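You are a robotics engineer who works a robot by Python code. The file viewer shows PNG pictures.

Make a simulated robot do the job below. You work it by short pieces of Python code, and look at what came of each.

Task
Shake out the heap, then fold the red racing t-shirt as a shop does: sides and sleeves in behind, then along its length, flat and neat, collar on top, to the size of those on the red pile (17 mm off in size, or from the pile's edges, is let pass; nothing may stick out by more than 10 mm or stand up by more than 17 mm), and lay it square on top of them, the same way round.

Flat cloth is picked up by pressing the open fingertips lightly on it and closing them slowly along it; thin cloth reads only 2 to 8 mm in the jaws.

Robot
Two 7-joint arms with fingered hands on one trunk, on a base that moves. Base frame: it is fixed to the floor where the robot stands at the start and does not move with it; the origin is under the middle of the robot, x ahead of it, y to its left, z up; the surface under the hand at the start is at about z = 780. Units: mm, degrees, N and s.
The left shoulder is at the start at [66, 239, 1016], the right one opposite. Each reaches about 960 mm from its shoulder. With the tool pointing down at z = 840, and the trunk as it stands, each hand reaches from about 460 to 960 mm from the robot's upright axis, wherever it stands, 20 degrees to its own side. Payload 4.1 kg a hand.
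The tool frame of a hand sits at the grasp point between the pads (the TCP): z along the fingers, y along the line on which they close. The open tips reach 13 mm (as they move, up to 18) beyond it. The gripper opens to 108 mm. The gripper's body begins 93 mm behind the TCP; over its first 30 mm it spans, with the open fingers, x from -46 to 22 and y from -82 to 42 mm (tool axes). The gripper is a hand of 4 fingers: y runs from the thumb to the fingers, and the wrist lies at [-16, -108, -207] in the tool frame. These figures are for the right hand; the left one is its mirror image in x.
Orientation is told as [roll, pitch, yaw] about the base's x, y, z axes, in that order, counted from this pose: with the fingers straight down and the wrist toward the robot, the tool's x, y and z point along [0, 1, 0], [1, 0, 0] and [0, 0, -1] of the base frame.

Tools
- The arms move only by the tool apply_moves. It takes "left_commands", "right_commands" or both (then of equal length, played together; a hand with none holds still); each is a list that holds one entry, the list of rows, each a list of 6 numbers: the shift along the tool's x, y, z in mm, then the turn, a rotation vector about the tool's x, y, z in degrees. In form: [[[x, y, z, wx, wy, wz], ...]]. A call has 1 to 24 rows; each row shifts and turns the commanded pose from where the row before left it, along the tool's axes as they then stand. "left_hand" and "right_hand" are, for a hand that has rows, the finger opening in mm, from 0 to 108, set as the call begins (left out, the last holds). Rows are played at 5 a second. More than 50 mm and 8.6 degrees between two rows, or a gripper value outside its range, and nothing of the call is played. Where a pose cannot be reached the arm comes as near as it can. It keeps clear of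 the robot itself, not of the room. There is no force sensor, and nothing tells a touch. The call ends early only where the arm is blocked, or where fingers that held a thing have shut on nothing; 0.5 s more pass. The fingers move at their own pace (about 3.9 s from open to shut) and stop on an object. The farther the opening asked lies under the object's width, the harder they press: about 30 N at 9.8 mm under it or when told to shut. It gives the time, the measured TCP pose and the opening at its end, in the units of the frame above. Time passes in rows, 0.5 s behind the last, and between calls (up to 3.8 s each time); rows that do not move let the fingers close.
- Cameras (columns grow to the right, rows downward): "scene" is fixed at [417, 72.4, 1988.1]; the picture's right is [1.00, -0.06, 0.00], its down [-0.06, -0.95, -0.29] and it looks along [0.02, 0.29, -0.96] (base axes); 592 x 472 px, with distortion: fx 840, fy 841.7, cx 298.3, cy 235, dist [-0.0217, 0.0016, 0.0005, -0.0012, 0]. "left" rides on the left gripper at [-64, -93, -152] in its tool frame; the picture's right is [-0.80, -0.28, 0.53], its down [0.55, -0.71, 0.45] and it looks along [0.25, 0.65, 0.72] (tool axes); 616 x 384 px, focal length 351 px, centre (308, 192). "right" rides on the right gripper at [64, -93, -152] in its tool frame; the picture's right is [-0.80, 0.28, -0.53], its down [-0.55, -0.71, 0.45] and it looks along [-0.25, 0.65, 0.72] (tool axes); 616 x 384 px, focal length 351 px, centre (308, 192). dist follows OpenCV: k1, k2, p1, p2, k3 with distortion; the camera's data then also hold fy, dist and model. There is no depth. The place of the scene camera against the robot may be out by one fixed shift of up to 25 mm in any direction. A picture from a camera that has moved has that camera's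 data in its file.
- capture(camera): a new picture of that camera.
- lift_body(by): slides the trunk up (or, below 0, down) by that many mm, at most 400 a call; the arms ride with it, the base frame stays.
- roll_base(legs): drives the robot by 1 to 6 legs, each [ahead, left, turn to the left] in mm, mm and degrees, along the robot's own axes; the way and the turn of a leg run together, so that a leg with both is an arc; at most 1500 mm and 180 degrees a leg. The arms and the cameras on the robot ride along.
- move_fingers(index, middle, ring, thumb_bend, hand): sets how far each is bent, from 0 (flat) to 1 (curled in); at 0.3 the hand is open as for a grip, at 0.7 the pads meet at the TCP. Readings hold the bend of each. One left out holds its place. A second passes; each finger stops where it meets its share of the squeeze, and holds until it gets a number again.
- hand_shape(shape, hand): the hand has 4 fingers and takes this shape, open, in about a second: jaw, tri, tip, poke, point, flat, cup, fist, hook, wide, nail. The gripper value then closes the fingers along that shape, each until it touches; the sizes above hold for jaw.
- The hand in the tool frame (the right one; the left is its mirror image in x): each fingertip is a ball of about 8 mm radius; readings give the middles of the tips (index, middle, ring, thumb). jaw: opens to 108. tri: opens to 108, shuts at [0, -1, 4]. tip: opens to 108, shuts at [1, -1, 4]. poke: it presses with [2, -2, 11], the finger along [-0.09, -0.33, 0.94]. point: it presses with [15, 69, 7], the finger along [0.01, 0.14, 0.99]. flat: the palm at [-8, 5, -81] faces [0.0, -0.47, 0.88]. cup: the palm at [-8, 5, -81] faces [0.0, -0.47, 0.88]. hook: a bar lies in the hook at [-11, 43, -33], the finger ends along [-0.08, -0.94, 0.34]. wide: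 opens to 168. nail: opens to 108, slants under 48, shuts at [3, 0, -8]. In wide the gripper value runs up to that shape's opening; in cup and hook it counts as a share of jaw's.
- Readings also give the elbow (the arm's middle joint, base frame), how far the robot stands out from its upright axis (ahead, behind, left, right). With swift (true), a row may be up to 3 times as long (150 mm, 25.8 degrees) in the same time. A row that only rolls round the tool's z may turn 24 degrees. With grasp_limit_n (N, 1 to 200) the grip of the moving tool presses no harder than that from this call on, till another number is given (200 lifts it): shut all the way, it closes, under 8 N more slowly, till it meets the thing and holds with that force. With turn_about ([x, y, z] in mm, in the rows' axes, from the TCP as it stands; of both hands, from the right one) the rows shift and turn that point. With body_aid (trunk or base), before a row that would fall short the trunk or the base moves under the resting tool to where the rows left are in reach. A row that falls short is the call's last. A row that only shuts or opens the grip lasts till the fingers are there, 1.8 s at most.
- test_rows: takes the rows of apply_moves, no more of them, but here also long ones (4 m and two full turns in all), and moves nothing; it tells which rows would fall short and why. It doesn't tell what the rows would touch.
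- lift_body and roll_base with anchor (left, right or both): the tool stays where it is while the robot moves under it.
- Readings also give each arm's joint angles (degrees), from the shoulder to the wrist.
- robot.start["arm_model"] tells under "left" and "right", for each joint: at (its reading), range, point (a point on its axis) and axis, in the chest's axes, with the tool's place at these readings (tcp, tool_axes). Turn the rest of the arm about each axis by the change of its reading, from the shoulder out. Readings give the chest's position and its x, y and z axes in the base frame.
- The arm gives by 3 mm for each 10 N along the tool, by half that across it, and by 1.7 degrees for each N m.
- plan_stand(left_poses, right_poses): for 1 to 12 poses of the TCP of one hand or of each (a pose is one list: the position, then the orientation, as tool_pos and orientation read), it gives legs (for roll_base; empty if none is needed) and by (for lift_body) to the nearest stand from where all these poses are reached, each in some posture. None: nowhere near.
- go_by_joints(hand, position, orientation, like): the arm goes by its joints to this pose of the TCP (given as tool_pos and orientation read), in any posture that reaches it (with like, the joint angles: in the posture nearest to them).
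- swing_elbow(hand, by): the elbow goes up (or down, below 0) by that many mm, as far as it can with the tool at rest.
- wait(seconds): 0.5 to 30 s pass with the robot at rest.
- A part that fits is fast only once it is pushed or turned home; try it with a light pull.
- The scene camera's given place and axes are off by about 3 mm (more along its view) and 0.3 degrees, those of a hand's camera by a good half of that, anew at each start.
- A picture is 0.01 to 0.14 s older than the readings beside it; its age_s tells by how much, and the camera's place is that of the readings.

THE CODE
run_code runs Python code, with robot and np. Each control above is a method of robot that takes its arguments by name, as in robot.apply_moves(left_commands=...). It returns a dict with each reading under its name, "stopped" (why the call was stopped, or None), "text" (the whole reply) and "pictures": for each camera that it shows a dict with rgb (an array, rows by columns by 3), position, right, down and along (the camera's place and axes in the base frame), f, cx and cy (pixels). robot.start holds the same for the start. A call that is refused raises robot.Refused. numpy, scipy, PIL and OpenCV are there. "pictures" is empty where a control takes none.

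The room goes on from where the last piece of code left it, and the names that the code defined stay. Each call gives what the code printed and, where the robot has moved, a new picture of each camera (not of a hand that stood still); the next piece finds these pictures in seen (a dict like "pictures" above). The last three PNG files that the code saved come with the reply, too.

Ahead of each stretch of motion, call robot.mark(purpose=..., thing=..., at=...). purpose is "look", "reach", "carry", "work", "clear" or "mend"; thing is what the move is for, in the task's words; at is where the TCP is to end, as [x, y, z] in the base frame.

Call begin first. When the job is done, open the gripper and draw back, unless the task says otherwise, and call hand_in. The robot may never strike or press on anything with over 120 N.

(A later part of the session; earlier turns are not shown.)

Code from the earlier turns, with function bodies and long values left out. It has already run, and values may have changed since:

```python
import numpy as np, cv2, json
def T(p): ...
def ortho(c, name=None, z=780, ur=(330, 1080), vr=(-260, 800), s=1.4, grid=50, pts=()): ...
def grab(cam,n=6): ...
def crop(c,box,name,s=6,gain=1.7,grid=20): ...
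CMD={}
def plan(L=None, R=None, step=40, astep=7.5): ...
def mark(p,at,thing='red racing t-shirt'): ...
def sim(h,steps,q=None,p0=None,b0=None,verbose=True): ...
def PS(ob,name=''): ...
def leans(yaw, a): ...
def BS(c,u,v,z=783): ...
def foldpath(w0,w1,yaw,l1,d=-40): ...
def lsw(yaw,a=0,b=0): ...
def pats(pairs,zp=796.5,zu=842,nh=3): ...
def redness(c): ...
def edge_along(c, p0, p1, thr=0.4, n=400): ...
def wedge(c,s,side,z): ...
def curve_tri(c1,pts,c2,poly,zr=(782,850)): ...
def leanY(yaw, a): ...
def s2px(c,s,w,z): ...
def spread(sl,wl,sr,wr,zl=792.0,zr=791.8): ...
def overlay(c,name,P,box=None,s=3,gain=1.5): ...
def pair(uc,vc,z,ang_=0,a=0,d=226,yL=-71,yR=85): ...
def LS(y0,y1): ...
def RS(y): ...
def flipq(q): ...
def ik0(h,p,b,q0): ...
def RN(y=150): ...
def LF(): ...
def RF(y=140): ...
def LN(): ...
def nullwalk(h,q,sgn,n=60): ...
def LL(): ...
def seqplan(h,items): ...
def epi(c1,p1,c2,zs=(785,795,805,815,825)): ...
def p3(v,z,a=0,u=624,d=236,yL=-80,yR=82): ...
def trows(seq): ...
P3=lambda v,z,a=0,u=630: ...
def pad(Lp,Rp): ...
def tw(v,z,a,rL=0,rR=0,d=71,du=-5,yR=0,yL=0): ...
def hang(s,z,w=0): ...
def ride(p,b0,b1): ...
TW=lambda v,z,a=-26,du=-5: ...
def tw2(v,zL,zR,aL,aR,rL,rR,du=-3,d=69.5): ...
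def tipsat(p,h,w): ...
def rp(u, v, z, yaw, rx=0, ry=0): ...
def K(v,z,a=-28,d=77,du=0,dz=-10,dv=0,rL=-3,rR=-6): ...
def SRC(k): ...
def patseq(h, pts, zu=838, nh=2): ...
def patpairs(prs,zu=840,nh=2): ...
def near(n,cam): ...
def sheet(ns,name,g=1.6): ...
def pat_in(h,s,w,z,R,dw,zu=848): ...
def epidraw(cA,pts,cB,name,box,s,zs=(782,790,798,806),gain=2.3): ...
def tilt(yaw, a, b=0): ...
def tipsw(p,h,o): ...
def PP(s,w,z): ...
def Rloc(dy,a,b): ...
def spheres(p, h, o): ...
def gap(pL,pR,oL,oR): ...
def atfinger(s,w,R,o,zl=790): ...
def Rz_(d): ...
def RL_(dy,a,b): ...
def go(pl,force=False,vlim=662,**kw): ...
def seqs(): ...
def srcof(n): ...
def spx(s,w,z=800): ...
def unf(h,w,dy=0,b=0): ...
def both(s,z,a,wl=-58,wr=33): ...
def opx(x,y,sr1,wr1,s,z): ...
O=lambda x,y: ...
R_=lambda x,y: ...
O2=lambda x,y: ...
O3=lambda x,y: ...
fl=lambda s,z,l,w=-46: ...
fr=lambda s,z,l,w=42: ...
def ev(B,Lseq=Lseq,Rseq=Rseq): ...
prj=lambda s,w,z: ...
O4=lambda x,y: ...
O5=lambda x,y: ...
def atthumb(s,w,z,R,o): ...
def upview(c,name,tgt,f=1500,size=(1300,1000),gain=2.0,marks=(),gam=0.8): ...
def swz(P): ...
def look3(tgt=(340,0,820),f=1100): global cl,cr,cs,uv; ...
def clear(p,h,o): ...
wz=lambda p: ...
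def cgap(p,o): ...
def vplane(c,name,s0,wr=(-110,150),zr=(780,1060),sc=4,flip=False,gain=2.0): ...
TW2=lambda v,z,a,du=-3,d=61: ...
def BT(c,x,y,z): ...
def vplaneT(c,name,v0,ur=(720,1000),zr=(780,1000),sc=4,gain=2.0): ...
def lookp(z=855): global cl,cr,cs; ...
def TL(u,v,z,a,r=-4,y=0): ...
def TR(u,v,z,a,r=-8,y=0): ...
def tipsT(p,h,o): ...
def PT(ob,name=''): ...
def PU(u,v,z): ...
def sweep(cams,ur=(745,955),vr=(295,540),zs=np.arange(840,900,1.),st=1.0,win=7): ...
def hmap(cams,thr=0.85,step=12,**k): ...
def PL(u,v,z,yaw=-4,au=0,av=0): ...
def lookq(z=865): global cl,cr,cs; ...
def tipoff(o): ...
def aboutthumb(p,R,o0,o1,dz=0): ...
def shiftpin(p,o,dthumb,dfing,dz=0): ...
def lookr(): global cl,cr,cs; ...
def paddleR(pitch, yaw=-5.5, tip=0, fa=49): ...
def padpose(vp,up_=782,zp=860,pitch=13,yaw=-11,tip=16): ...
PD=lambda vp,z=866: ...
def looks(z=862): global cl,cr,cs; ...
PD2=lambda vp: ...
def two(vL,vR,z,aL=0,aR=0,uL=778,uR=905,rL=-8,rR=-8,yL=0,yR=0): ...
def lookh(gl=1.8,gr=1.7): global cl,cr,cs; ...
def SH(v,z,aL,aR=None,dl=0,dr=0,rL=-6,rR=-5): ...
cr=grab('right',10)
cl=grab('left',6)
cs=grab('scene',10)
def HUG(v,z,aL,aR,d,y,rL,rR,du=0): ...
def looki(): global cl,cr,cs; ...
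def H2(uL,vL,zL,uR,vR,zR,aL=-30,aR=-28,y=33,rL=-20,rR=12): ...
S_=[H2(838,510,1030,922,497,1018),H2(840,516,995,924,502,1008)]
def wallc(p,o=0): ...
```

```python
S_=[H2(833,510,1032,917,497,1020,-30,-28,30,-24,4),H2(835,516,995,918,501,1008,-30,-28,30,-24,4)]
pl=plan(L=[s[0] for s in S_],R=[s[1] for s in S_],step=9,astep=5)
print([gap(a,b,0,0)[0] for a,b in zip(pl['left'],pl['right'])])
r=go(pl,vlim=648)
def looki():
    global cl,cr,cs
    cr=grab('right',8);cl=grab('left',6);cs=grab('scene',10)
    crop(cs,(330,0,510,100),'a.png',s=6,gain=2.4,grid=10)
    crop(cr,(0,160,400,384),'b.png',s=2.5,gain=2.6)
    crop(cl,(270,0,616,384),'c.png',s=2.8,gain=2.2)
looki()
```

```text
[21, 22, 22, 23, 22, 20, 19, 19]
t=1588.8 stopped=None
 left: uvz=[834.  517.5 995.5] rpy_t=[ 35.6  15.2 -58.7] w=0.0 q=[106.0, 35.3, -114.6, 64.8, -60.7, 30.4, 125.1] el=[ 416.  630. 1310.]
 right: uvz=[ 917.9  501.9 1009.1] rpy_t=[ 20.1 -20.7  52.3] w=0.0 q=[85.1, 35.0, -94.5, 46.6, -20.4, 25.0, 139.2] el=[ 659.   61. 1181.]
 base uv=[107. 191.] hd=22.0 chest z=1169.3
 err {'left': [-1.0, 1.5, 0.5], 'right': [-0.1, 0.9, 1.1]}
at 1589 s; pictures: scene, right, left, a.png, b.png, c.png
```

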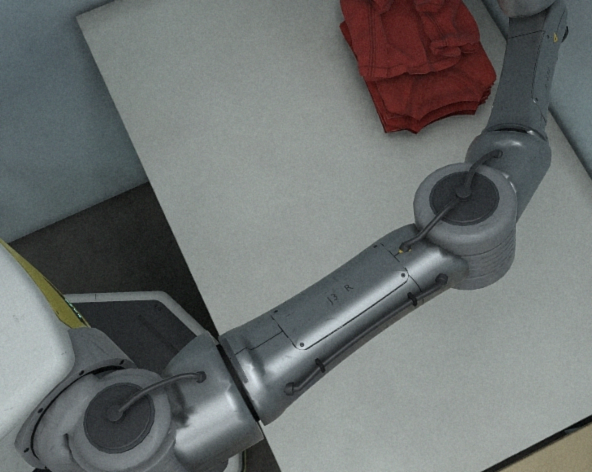

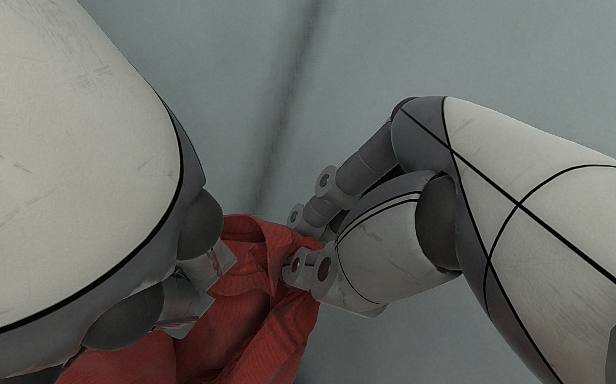

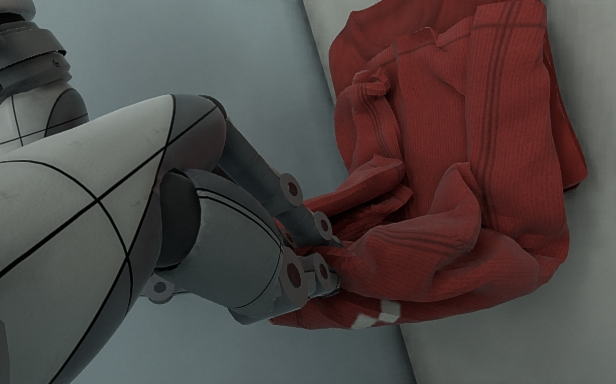

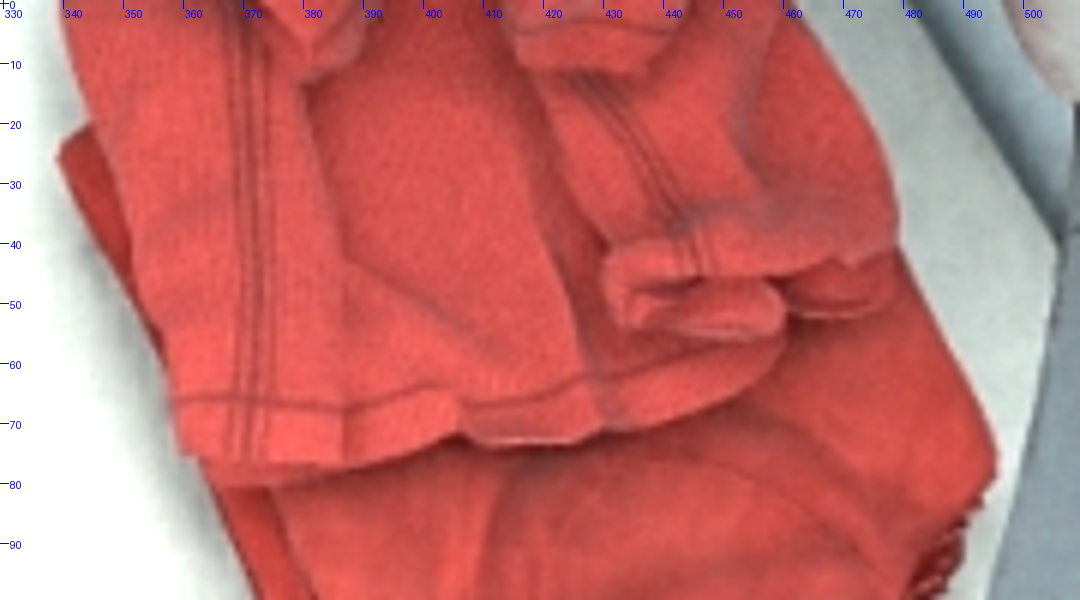

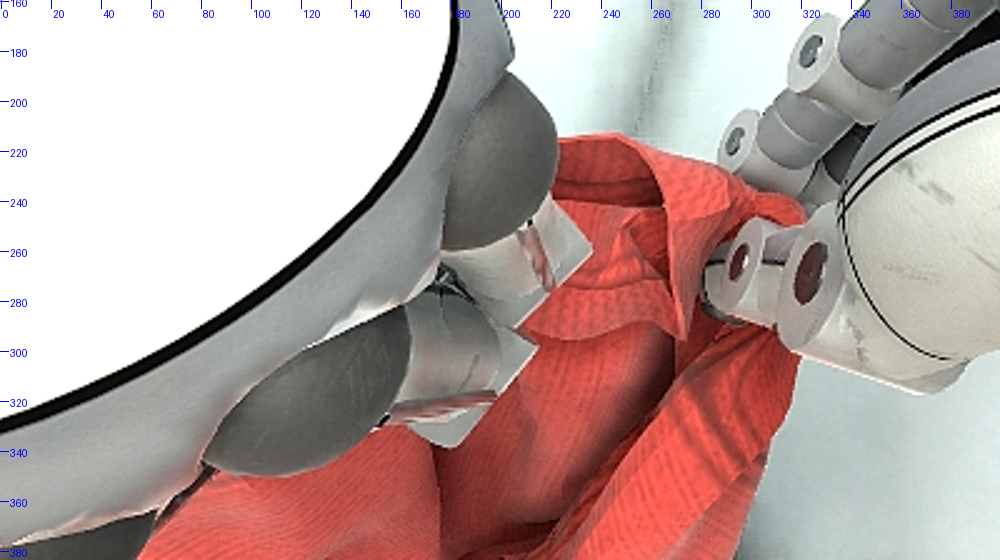

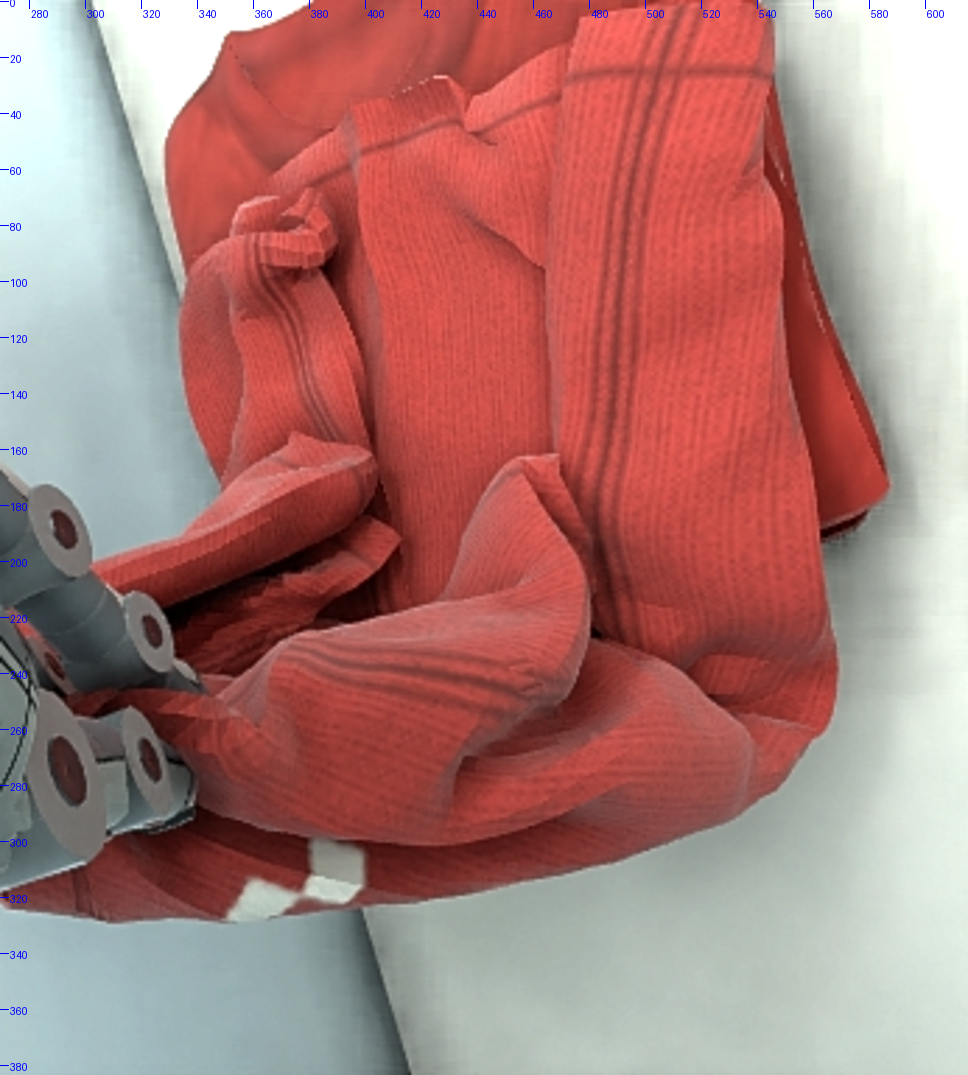

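```python
S_=[H2(805,516,990,888,503,1008,-30,-28,28,-22,4),H2(788,514,975,872,505,968,-30,-28,26,-20,4)]
sim('left',[(s[0],None) for s in S_]);sim('right',[(s[1],None) for s in S_])
pl=plan(L=[s[0] for s in S_],R=[s[1] for s in S_],step=10,astep=5)
print([gap(a,b,0,0)[0] for a,b in zip(pl['left'],pl['right'])])
assert min(gap(a,b,0,0)[0] for a,b in zip(pl['left'],pl['right']))>10
r=go(pl,vlim=648)
looki()
```

```text
l [805. 516. 990.] q [ 106.   37. -115.   68.  -61.   32.  125.] el [ 411.  637. 1315.] vmax 637 marg 32 err 0.0
  l [788. 514. 975.] q [ 106.   37. -116.   70.  -61.   33.  125.] el [ 410.  640. 1314.] vmax 640 marg 31 err 0.0
  r [ 888.  503. 1008.] q [ 85.  37. -95.  53. -22.  22. 140.] el [ 660.   47. 1184.] vmax 47 marg 32 err 0.0
  r [872. 505. 968.] q [ 80.  37. -92.  56. -24.  19. 135.] el [ 659.   42. 1156.] vmax 42 marg 37 err 0.0
[18, 18, 18, 18, 18, 18, 19, 20, 21]
t=1591.3 stopped=None
 left: uvz=[787.4 515.3 975.4] rpy_t=[ 31.3  19.2 -61.9] w=0.0 q=[107.5, 37.7, -116.6, 72.4, -62.0, 32.4, 126.9] el=[ 405.  640. 1322.]
 right: uvz=[871.7 505.6 969.2] rpy_t=[ 18.4 -21.9  56.9] w=0.0 q=[81.2, 37.5, -92.4, 57.8, -23.7, 18.1, 136.1] el=[ 661.   36. 1163.]
 base uv=[107. 191.] hd=22.0 chest z=1169.3
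 err {'left': [-0.6, 1.3, 0.4], 'right': [-0.3, 0.6, 1.2]}
at 1591 s; pictures: scene, right, left, a.png, b.png, c.png
```

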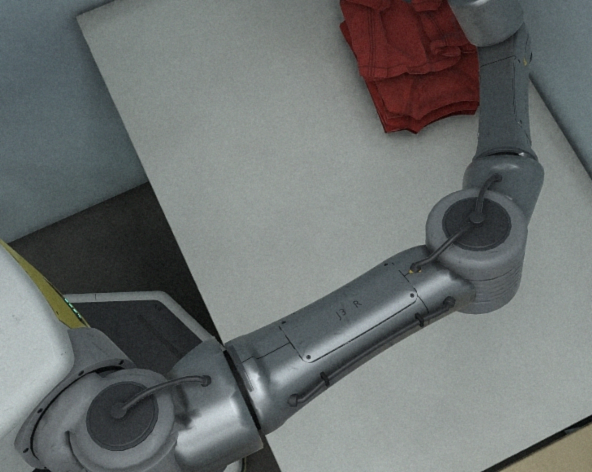

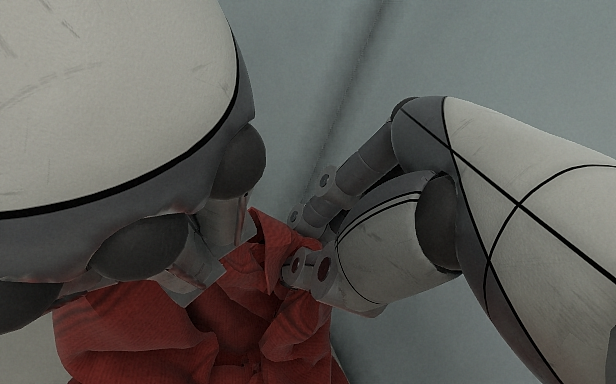

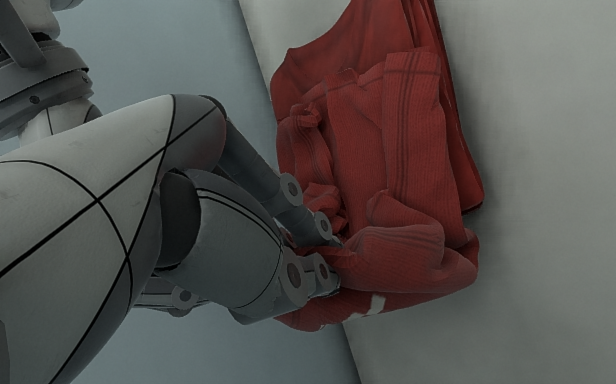

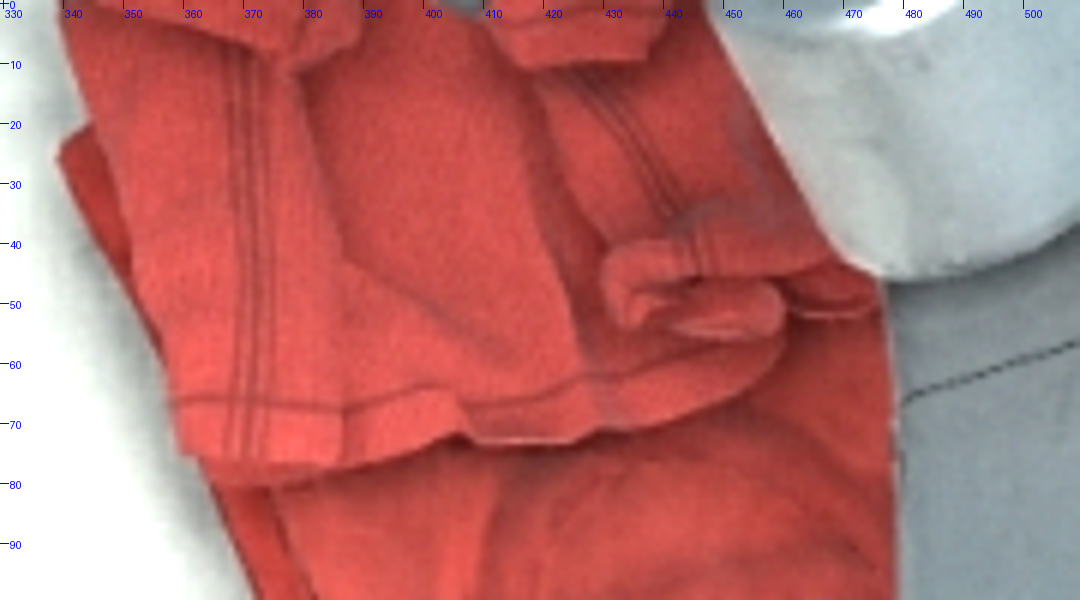

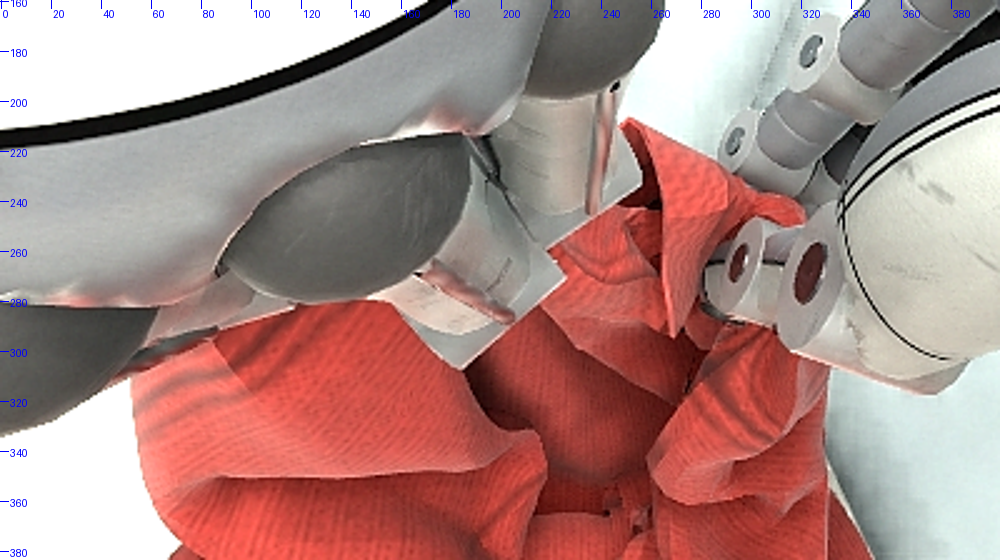

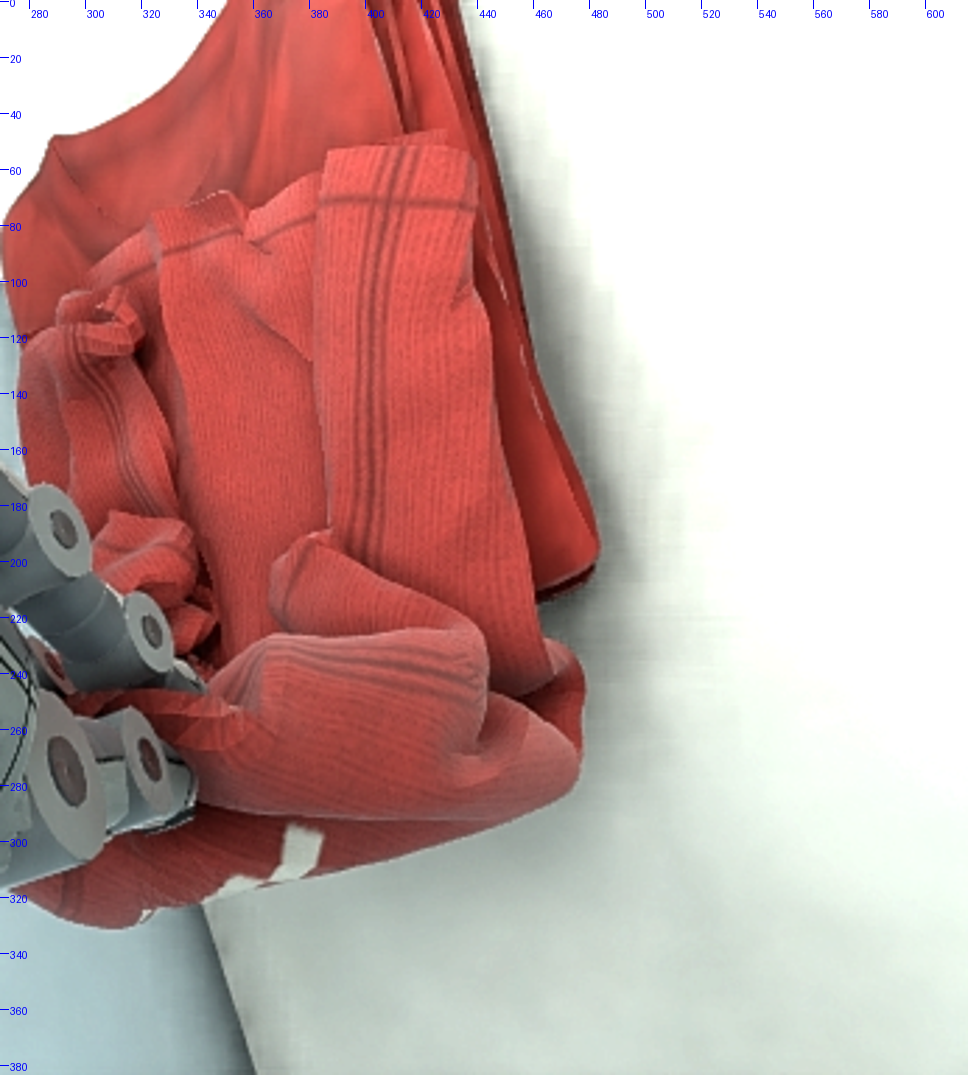

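```python
S_=[H2(779,497,970,903,488,966,-26,-28,10,-10,-2),H2(773,462,942,907,452,940,-24,-26,0,-6,-5)]
sim('left',[(s[0],None) for s in S_]);sim('right',[(s[1],None) for s in S_])
pl=plan(L=[s[0] for s in S_],R=[s[1] for s in S_],step=11,astep=5)
print([gap(a,b,0,0)[0] for a,b in zip(pl['left'],pl['right'])])
mark('mend',S_[-1][0])
r=go(pl,vlim=648)
looki()
crop(cr,(0,60,400,384),'b.png',s=2.8,gain=2.6)
```

```text
l [779. 497. 970.] q [ 101.   30. -109.   54.  -48.   58.  101.] el [ 437.  615. 1272.] vmax 634 marg 36 err 0.0
  l [773. 462. 942.] q [  98.   22. -109.   44.  -44.   69.   92.] el [ 461.  576. 1237.] vmax 576 marg 38 err 0.0
  r [903. 488. 966.] q [ 75.  33. -82.  44. -21.  33. 108.] el [ 654.   55. 1121.] vmax 55 marg 42 err 0.0
  r [907. 452. 940.] q [ 73.  34. -80.  42. -22.  40.  95.] el [ 653.   39. 1107.] vmax 39 marg 40 err 0.0
[27, 32, 37, 43, 48, 50, 52, 54, 56, 58]
t=1594.6 stopped=None
 left: uvz=[772.9 463.7 941.1] rpy_t=[  4.8  24.4 -92.5] w=0.0 q=[98.6, 24.0, -108.2, 46.8, -45.2, 67.5, 93.5] el=[ 456.  582. 1244.]
 right: uvz=[907.2 452.7 941.2] rpy_t=[ -3.2 -26.2  86.8] w=0.0 q=[72.6, 35.6, -78.5, 44.8, -24.3, 38.3, 96.6] el=[ 654.   30. 1111.]
 base uv=[107. 191.] hd=22.0 chest z=1169.3
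 err {'left': [-0.1, 1.7, -0.9], 'right': [0.2, 0.7, 1.2]}
at 1595 s; pictures: scene, right, left, a.png, c.png, b.png
```

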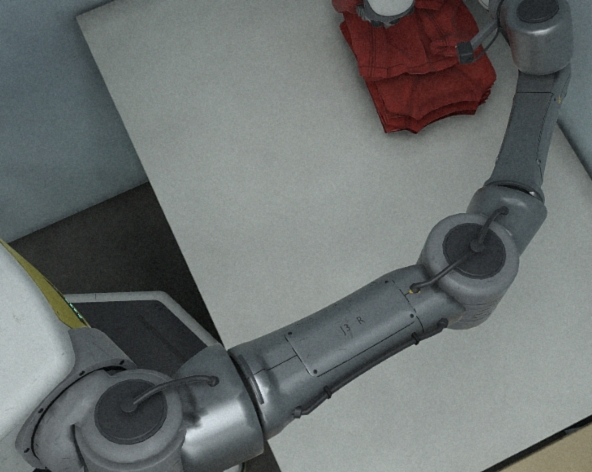

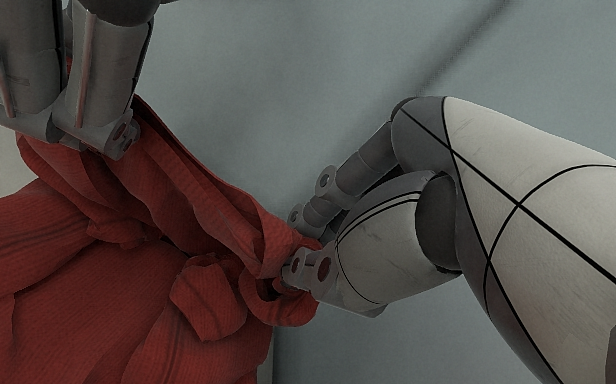

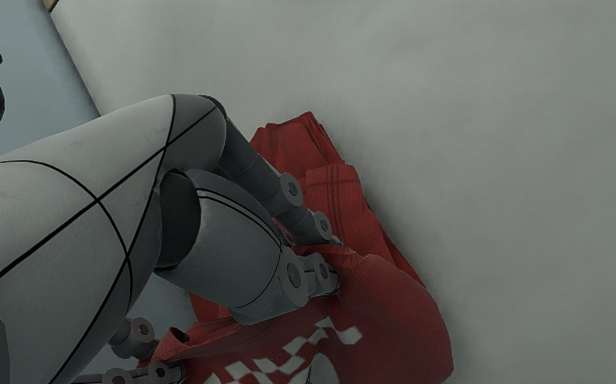

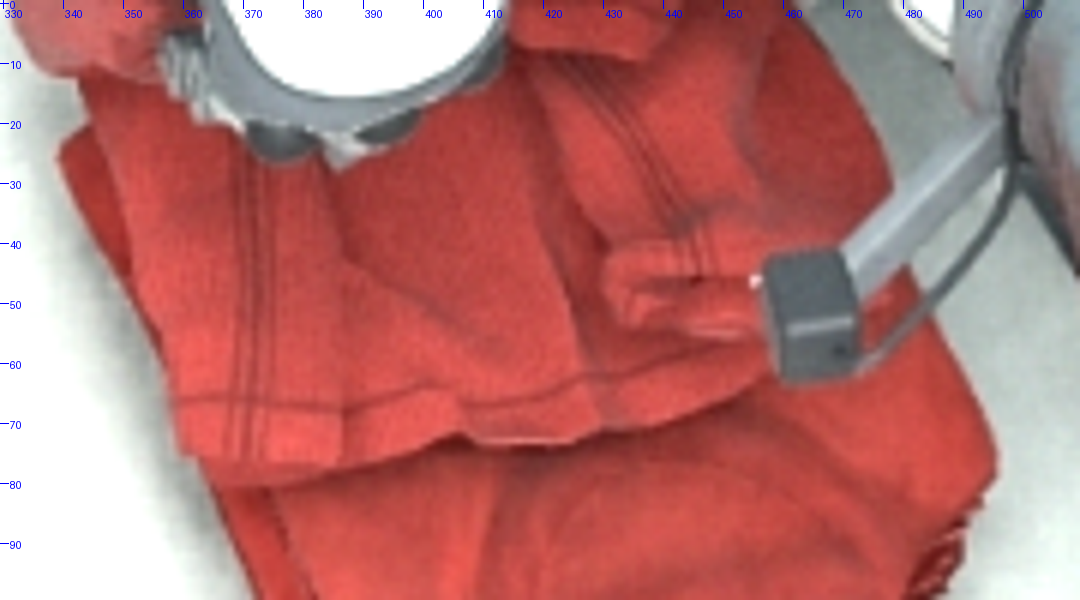

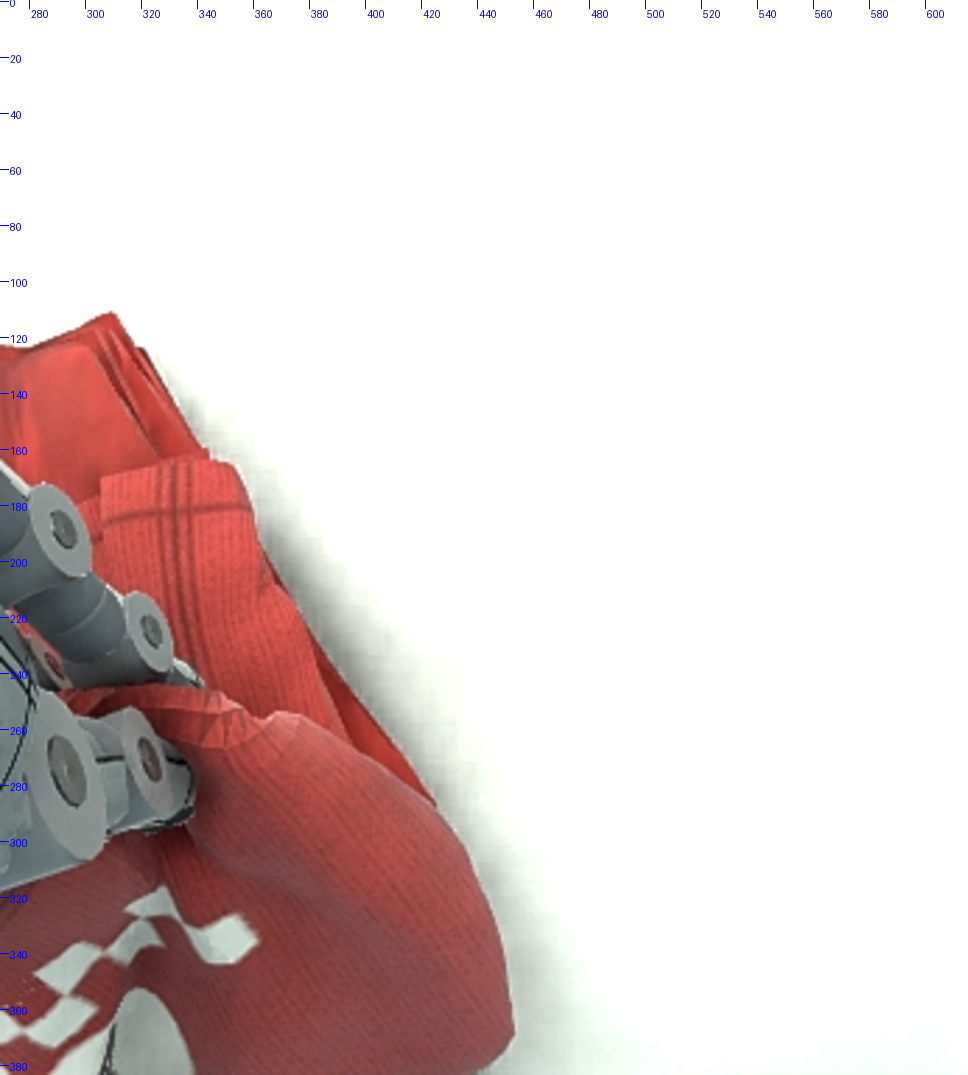

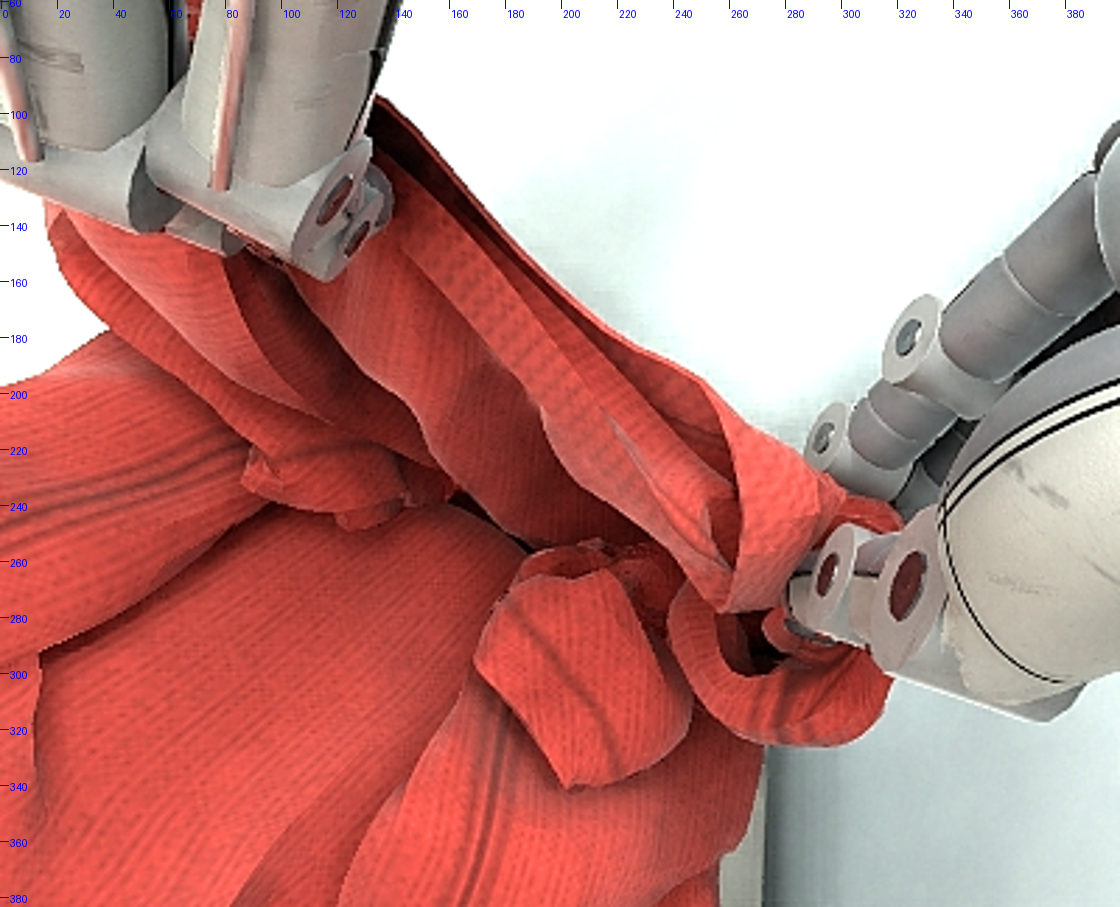

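```python
print(T(np.array(cl['position'])),T(np.array(cr['position'])))
for p in [(375,255),(400,270),(425,292),(443,325),(452,368),(438,383)]: print(p,[BT(cl,*p,z) for z in (850,870,890,910)])
for p in [(331,0),(334,8),(338,12),(345,11),(356,13)]: print('s',p,[BT(cs,*p,z) for z in (870,890,910,930)])
for p in [(15,135),(20,155),(38,177),(88,230),(150,240),(170,295),(203,340),(245,310),(290,325),(317,305)]: print('r',p,[BT(cr,*p,z) for z in (865,880,895,910)])
f=upview(cr,'b.png',PU(850,480,885),f=1000,size=(1400,800),gain=2.6)
crop(cs,(310,0,420,60),'a.png',s=10,gain=2.4,grid=10)
```

```text
[ 697.52597567  491.27491618 1112.8       ] [ 825.28227339  308.29248972 1033.3       ]
(375, 255) [[768.0, 471.0], [763.0, 473.0], [757.0, 474.0], [752.0, 476.0]]
(400, 270) [[759.0, 490.0], [755.0, 490.0], [750.0, 490.0], [745.0, 490.0]]
(425, 292) [[754.0, 512.0], [750.0, 510.0], [745.0, 509.0], [741.0, 507.0]]
(443, 325) [[758.0, 535.0], [753.0, 532.0], [748.0, 529.0], [744.0, 525.0]]
(452, 368) [[770.0, 560.0], [765.0, 555.0], [759.0, 550.0], [753.0, 545.0]]
(438, 383) [[784.0, 564.0], [778.0, 559.0], [771.0, 553.0], [764.0, 548.0]]
s (331, 0) [[752.0, 529.0], [746.0, 518.0], [740.0, 506.0], [733.0, 495.0]]
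s (334, 8) [[750.0, 514.0], [744.0, 503.0], [738.0, 492.0], [731.0, 482.0]]
s (338, 12) [[753.0, 505.0], [746.0, 495.0], [740.0, 484.0], [734.0, 473.0]]
s (345, 11) [[763.0, 502.0], [757.0, 492.0], [750.0, 481.0], [744.0, 470.0]]
s (356, 13) [[777.0, 492.0], [770.0, 482.0], [763.0, 471.0], [756.0, 461.0]]
r (15, 135) [[740.0, 525.0], [748.0, 506.0], [755.0, 487.0], [763.0, 467.0]]
r (20, 155) [[752.0, 511.0], [759.0, 493.0], [765.0, 475.0], [772.0, 457.0]]
r (38, 177) [[768.0, 502.0], [774.0, 485.0], [779.0, 468.0], [784.0, 450.0]]
r (88, 230) [[809.0, 483.0], [810.0, 467.0], [812.0, 452.0], [813.0, 436.0]]
r (150, 240) [[841.0, 501.0], [840.0, 483.0], [838.0, 466.0], [837.0, 449.0]]
r (170, 295) [[867.0, 467.0], [863.0, 453.0], [860.0, 439.0], [856.0, 425.0]]
r (203, 340) [[895.0, 448.0], [889.0, 436.0], [882.0, 423.0], [876.0, 411.0]]
r (245, 310) [[919.0, 485.0], [911.0, 469.0], [903.0, 453.0], [894.0, 437.0]]
r (290, 325) [[959.0, 492.0], [947.0, 476.0], [935.0, 459.0], [923.0, 443.0]]
r (317, 305) [[989.0, 529.0], [975.0, 510.0], [960.0, 490.0], [946.0, 470.0]]
at 1595 s; pictures: b.png, a.png
```

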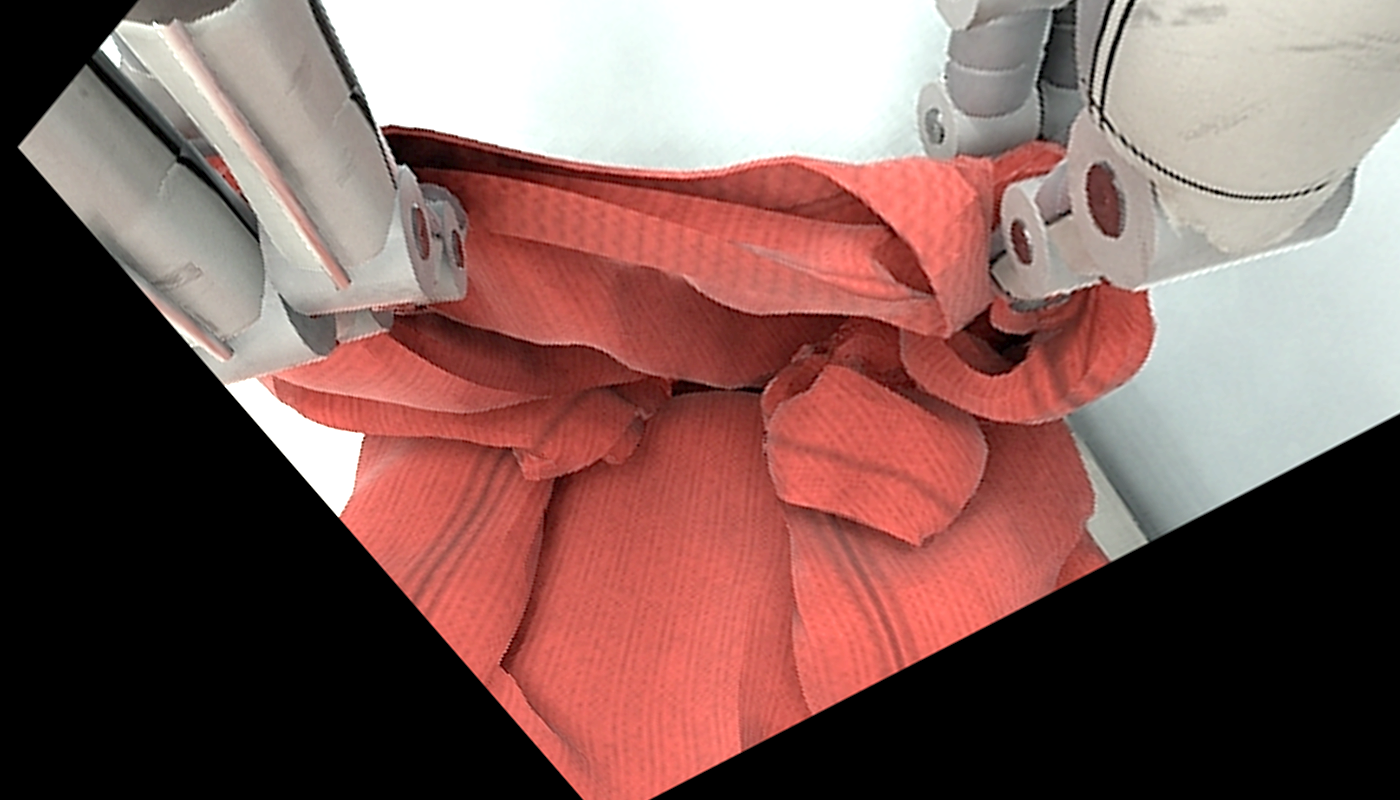

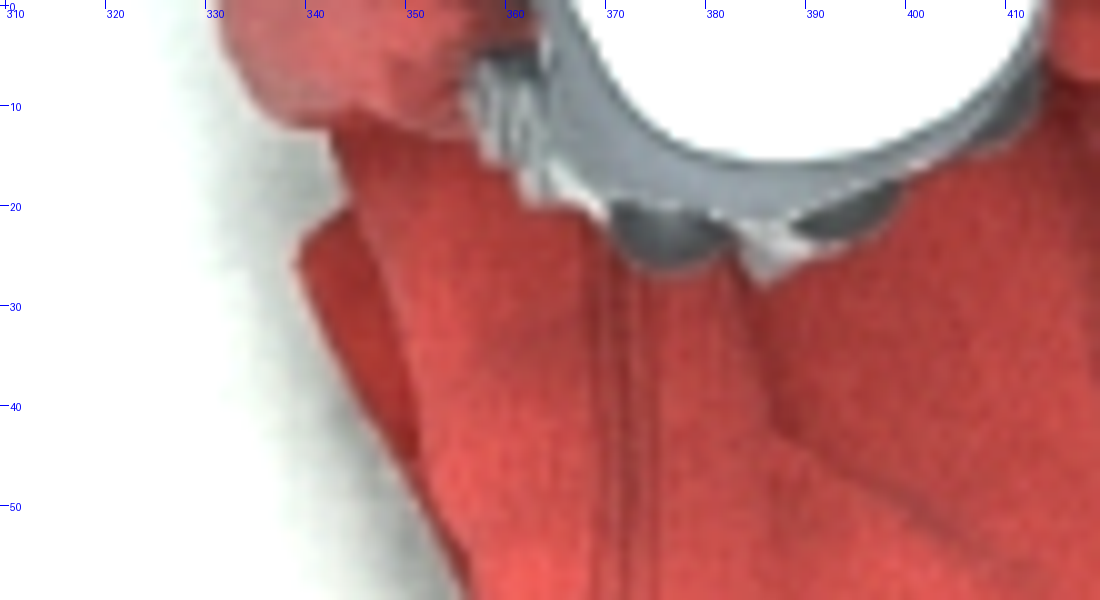

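```python
P1=H2(798,484,985,912,474,972,-26,-27,10,-12,-3)
P2=H2(838,492,1000,924,480,985,-28,-28,22,-22,0)
P3=H2(839,462,950,925,452,955,-28,-26,22,-22,0)
P4=H2(836,438,912,923,430,935,-26,-24,20,-22,0)
P5=H2(792,426,893,880,422,935,-22,-22,14,-18,2)
P6=H2(769,421,882,868,410,902,-16,-16,6,-12,0)
P7=H2(769,419,874,902,405,874,-10,-10,0,-6,-4)
S_=[P1,P2,P3,P4,P5,P6,P7]
sim('left',[(s[0],None) for s in S_]);sim('right',[(s[1],None) for s in S_])
print([gap(*s,0,0) for s in S_],[wallc(s[1]) for s in S_])
pl=plan(L=[s[0] for s in S_],R=[s[1] for s in S_],step=11,astep=5)
print([gap(a,b,0,0)[0] for a,b in zip(pl['left'],pl['right'])])
```

```text
l [798. 484. 985.] q [ 101.   28. -108.   50.  -48.   59.  100.] el [ 445.  599. 1272.] vmax 599 marg 39 err 0.0
  l [ 838.  492. 1000.] q [ 103.   31. -110.   56.  -54.   41.  112.] el [ 435.  612. 1287.] vmax 612 marg 37 err 0.0
  l [839. 462. 950.] q [ 101.   26. -112.   56.  -56.   36.  116.] el [ 449.  594. 1264.] vmax 594 marg 35 err 0.0
  l [836. 438. 912.] q [  98.   24. -111.   55.  -56.   34.  114.] el [ 457.  585. 1238.] vmax 585 marg 36 err 0.0
  l [792. 426. 893.] q [  96.   26. -109.   61.  -54.   38.  110.] el [ 449.  604. 1233.] vmax 604 marg 38 err 0.0
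  l [769. 421. 882.] q [  92.   26. -105.   56.  -47.   50.   98.] el [ 449.  610. 1205.] vmax 610 marg 42 err 0.0
  l [769. 419. 874.] q [  88.   21. -102.   43.  -40.   64.   86.] el [ 458.  587. 1169.] vmax 587 marg 41 err 0.0
  r [912. 474. 972.] q [ 76.  34. -81.  44. -23.  34. 108.] el [ 656.   47. 1127.] vmax 47 marg 42 err 0.0
  r [924. 480. 985.] q [ 79.  35. -86.  44. -22.  28. 123.] el [ 657.   52. 1143.] vmax 52 marg 42 err 0.0
  r [925. 452. 955.] q [ 76.  37. -86.  46. -23.  28. 122.] el [ 658.   31. 1133.] vmax 31 marg 44 err 0.0
  r [923. 430. 935.] q [ 74.  39. -86.  47. -24.  29. 119.] el [ 657.   16. 1126.] vmax 16 marg 45 err 0.0
  r [880. 422. 935.] q [ 75.  43. -87.  57. -27.  29. 120.] el [ 659.  -12. 1139.] vmax -12 marg 52 err 0.0
  r [868. 410. 902.] q [ 75.  42. -89.  56. -30.  33. 114.] el [ 659.   -7. 1136.] vmax -7 marg 54 err 0.0
  r [902. 405. 874.] q [ 76.  35. -92.  41. -29.  42. 104.] el [ 656.   39. 1122.] vmax 39 marg 39 err 0.0
[(45, 20, 33), (29, 17, 24), (24, 17, 23), (27, 17, 23), (36, 18, 23), (46, 14, 0), (58, 20, 33)] [(46, 18), (25, 18), (24, 18), (27, 18), (69, 28), (84, 32), (53, 32)]
[55, 52, 50, 47, 45, 43, 39, 34, 29, 27, 26, 26, 25, 24, 24, 24, 24, 25, 26, 27, 30, 32, 33, 34, 36, 38, 41, 44, 46, 51, 54, 55, 57, 58]
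at 1595 s; pictures: none, as the robot has not moved
```

```python
S_=[P1,P2,P3]
r=go(plan(L=[s[0] for s in S_],R=[s[1] for s in S_],step=12,astep=5),vlim=648)
looki()
crop(cr,(0,60,400,384),'b.png',s=2.8,gain=2.6);crop(cs,(310,0,490,100),'a.png',s=6,gain=2.4,grid=10)
```

```text
t=1598.1 stopped=None
 left: uvz=[838.5 464.1 949.4] rpy_t=[ 31.1  18.9 -66.4] w=0.0 q=[101.9, 27.8, -112.0, 58.4, -57.7, 35.5, 117.6] el=[ 445.  598. 1271.]
 right: uvz=[924.1 452.4 956.3] rpy_t=[ 12.1 -23.3  61.6] w=0.0 q=[76.6, 38.5, -86.3, 49.4, -23.8, 26.3, 123.1] el=[ 659.   21. 1139.]
 base uv=[107. 191.] hd=22.0 chest z=1169.3
 err {'left': [-0.5, 2.1, -0.6], 'right': [-0.9, 0.4, 1.3]}
at 1608 s; pictures: scene, right, left, c.png, b.png, a.png
```

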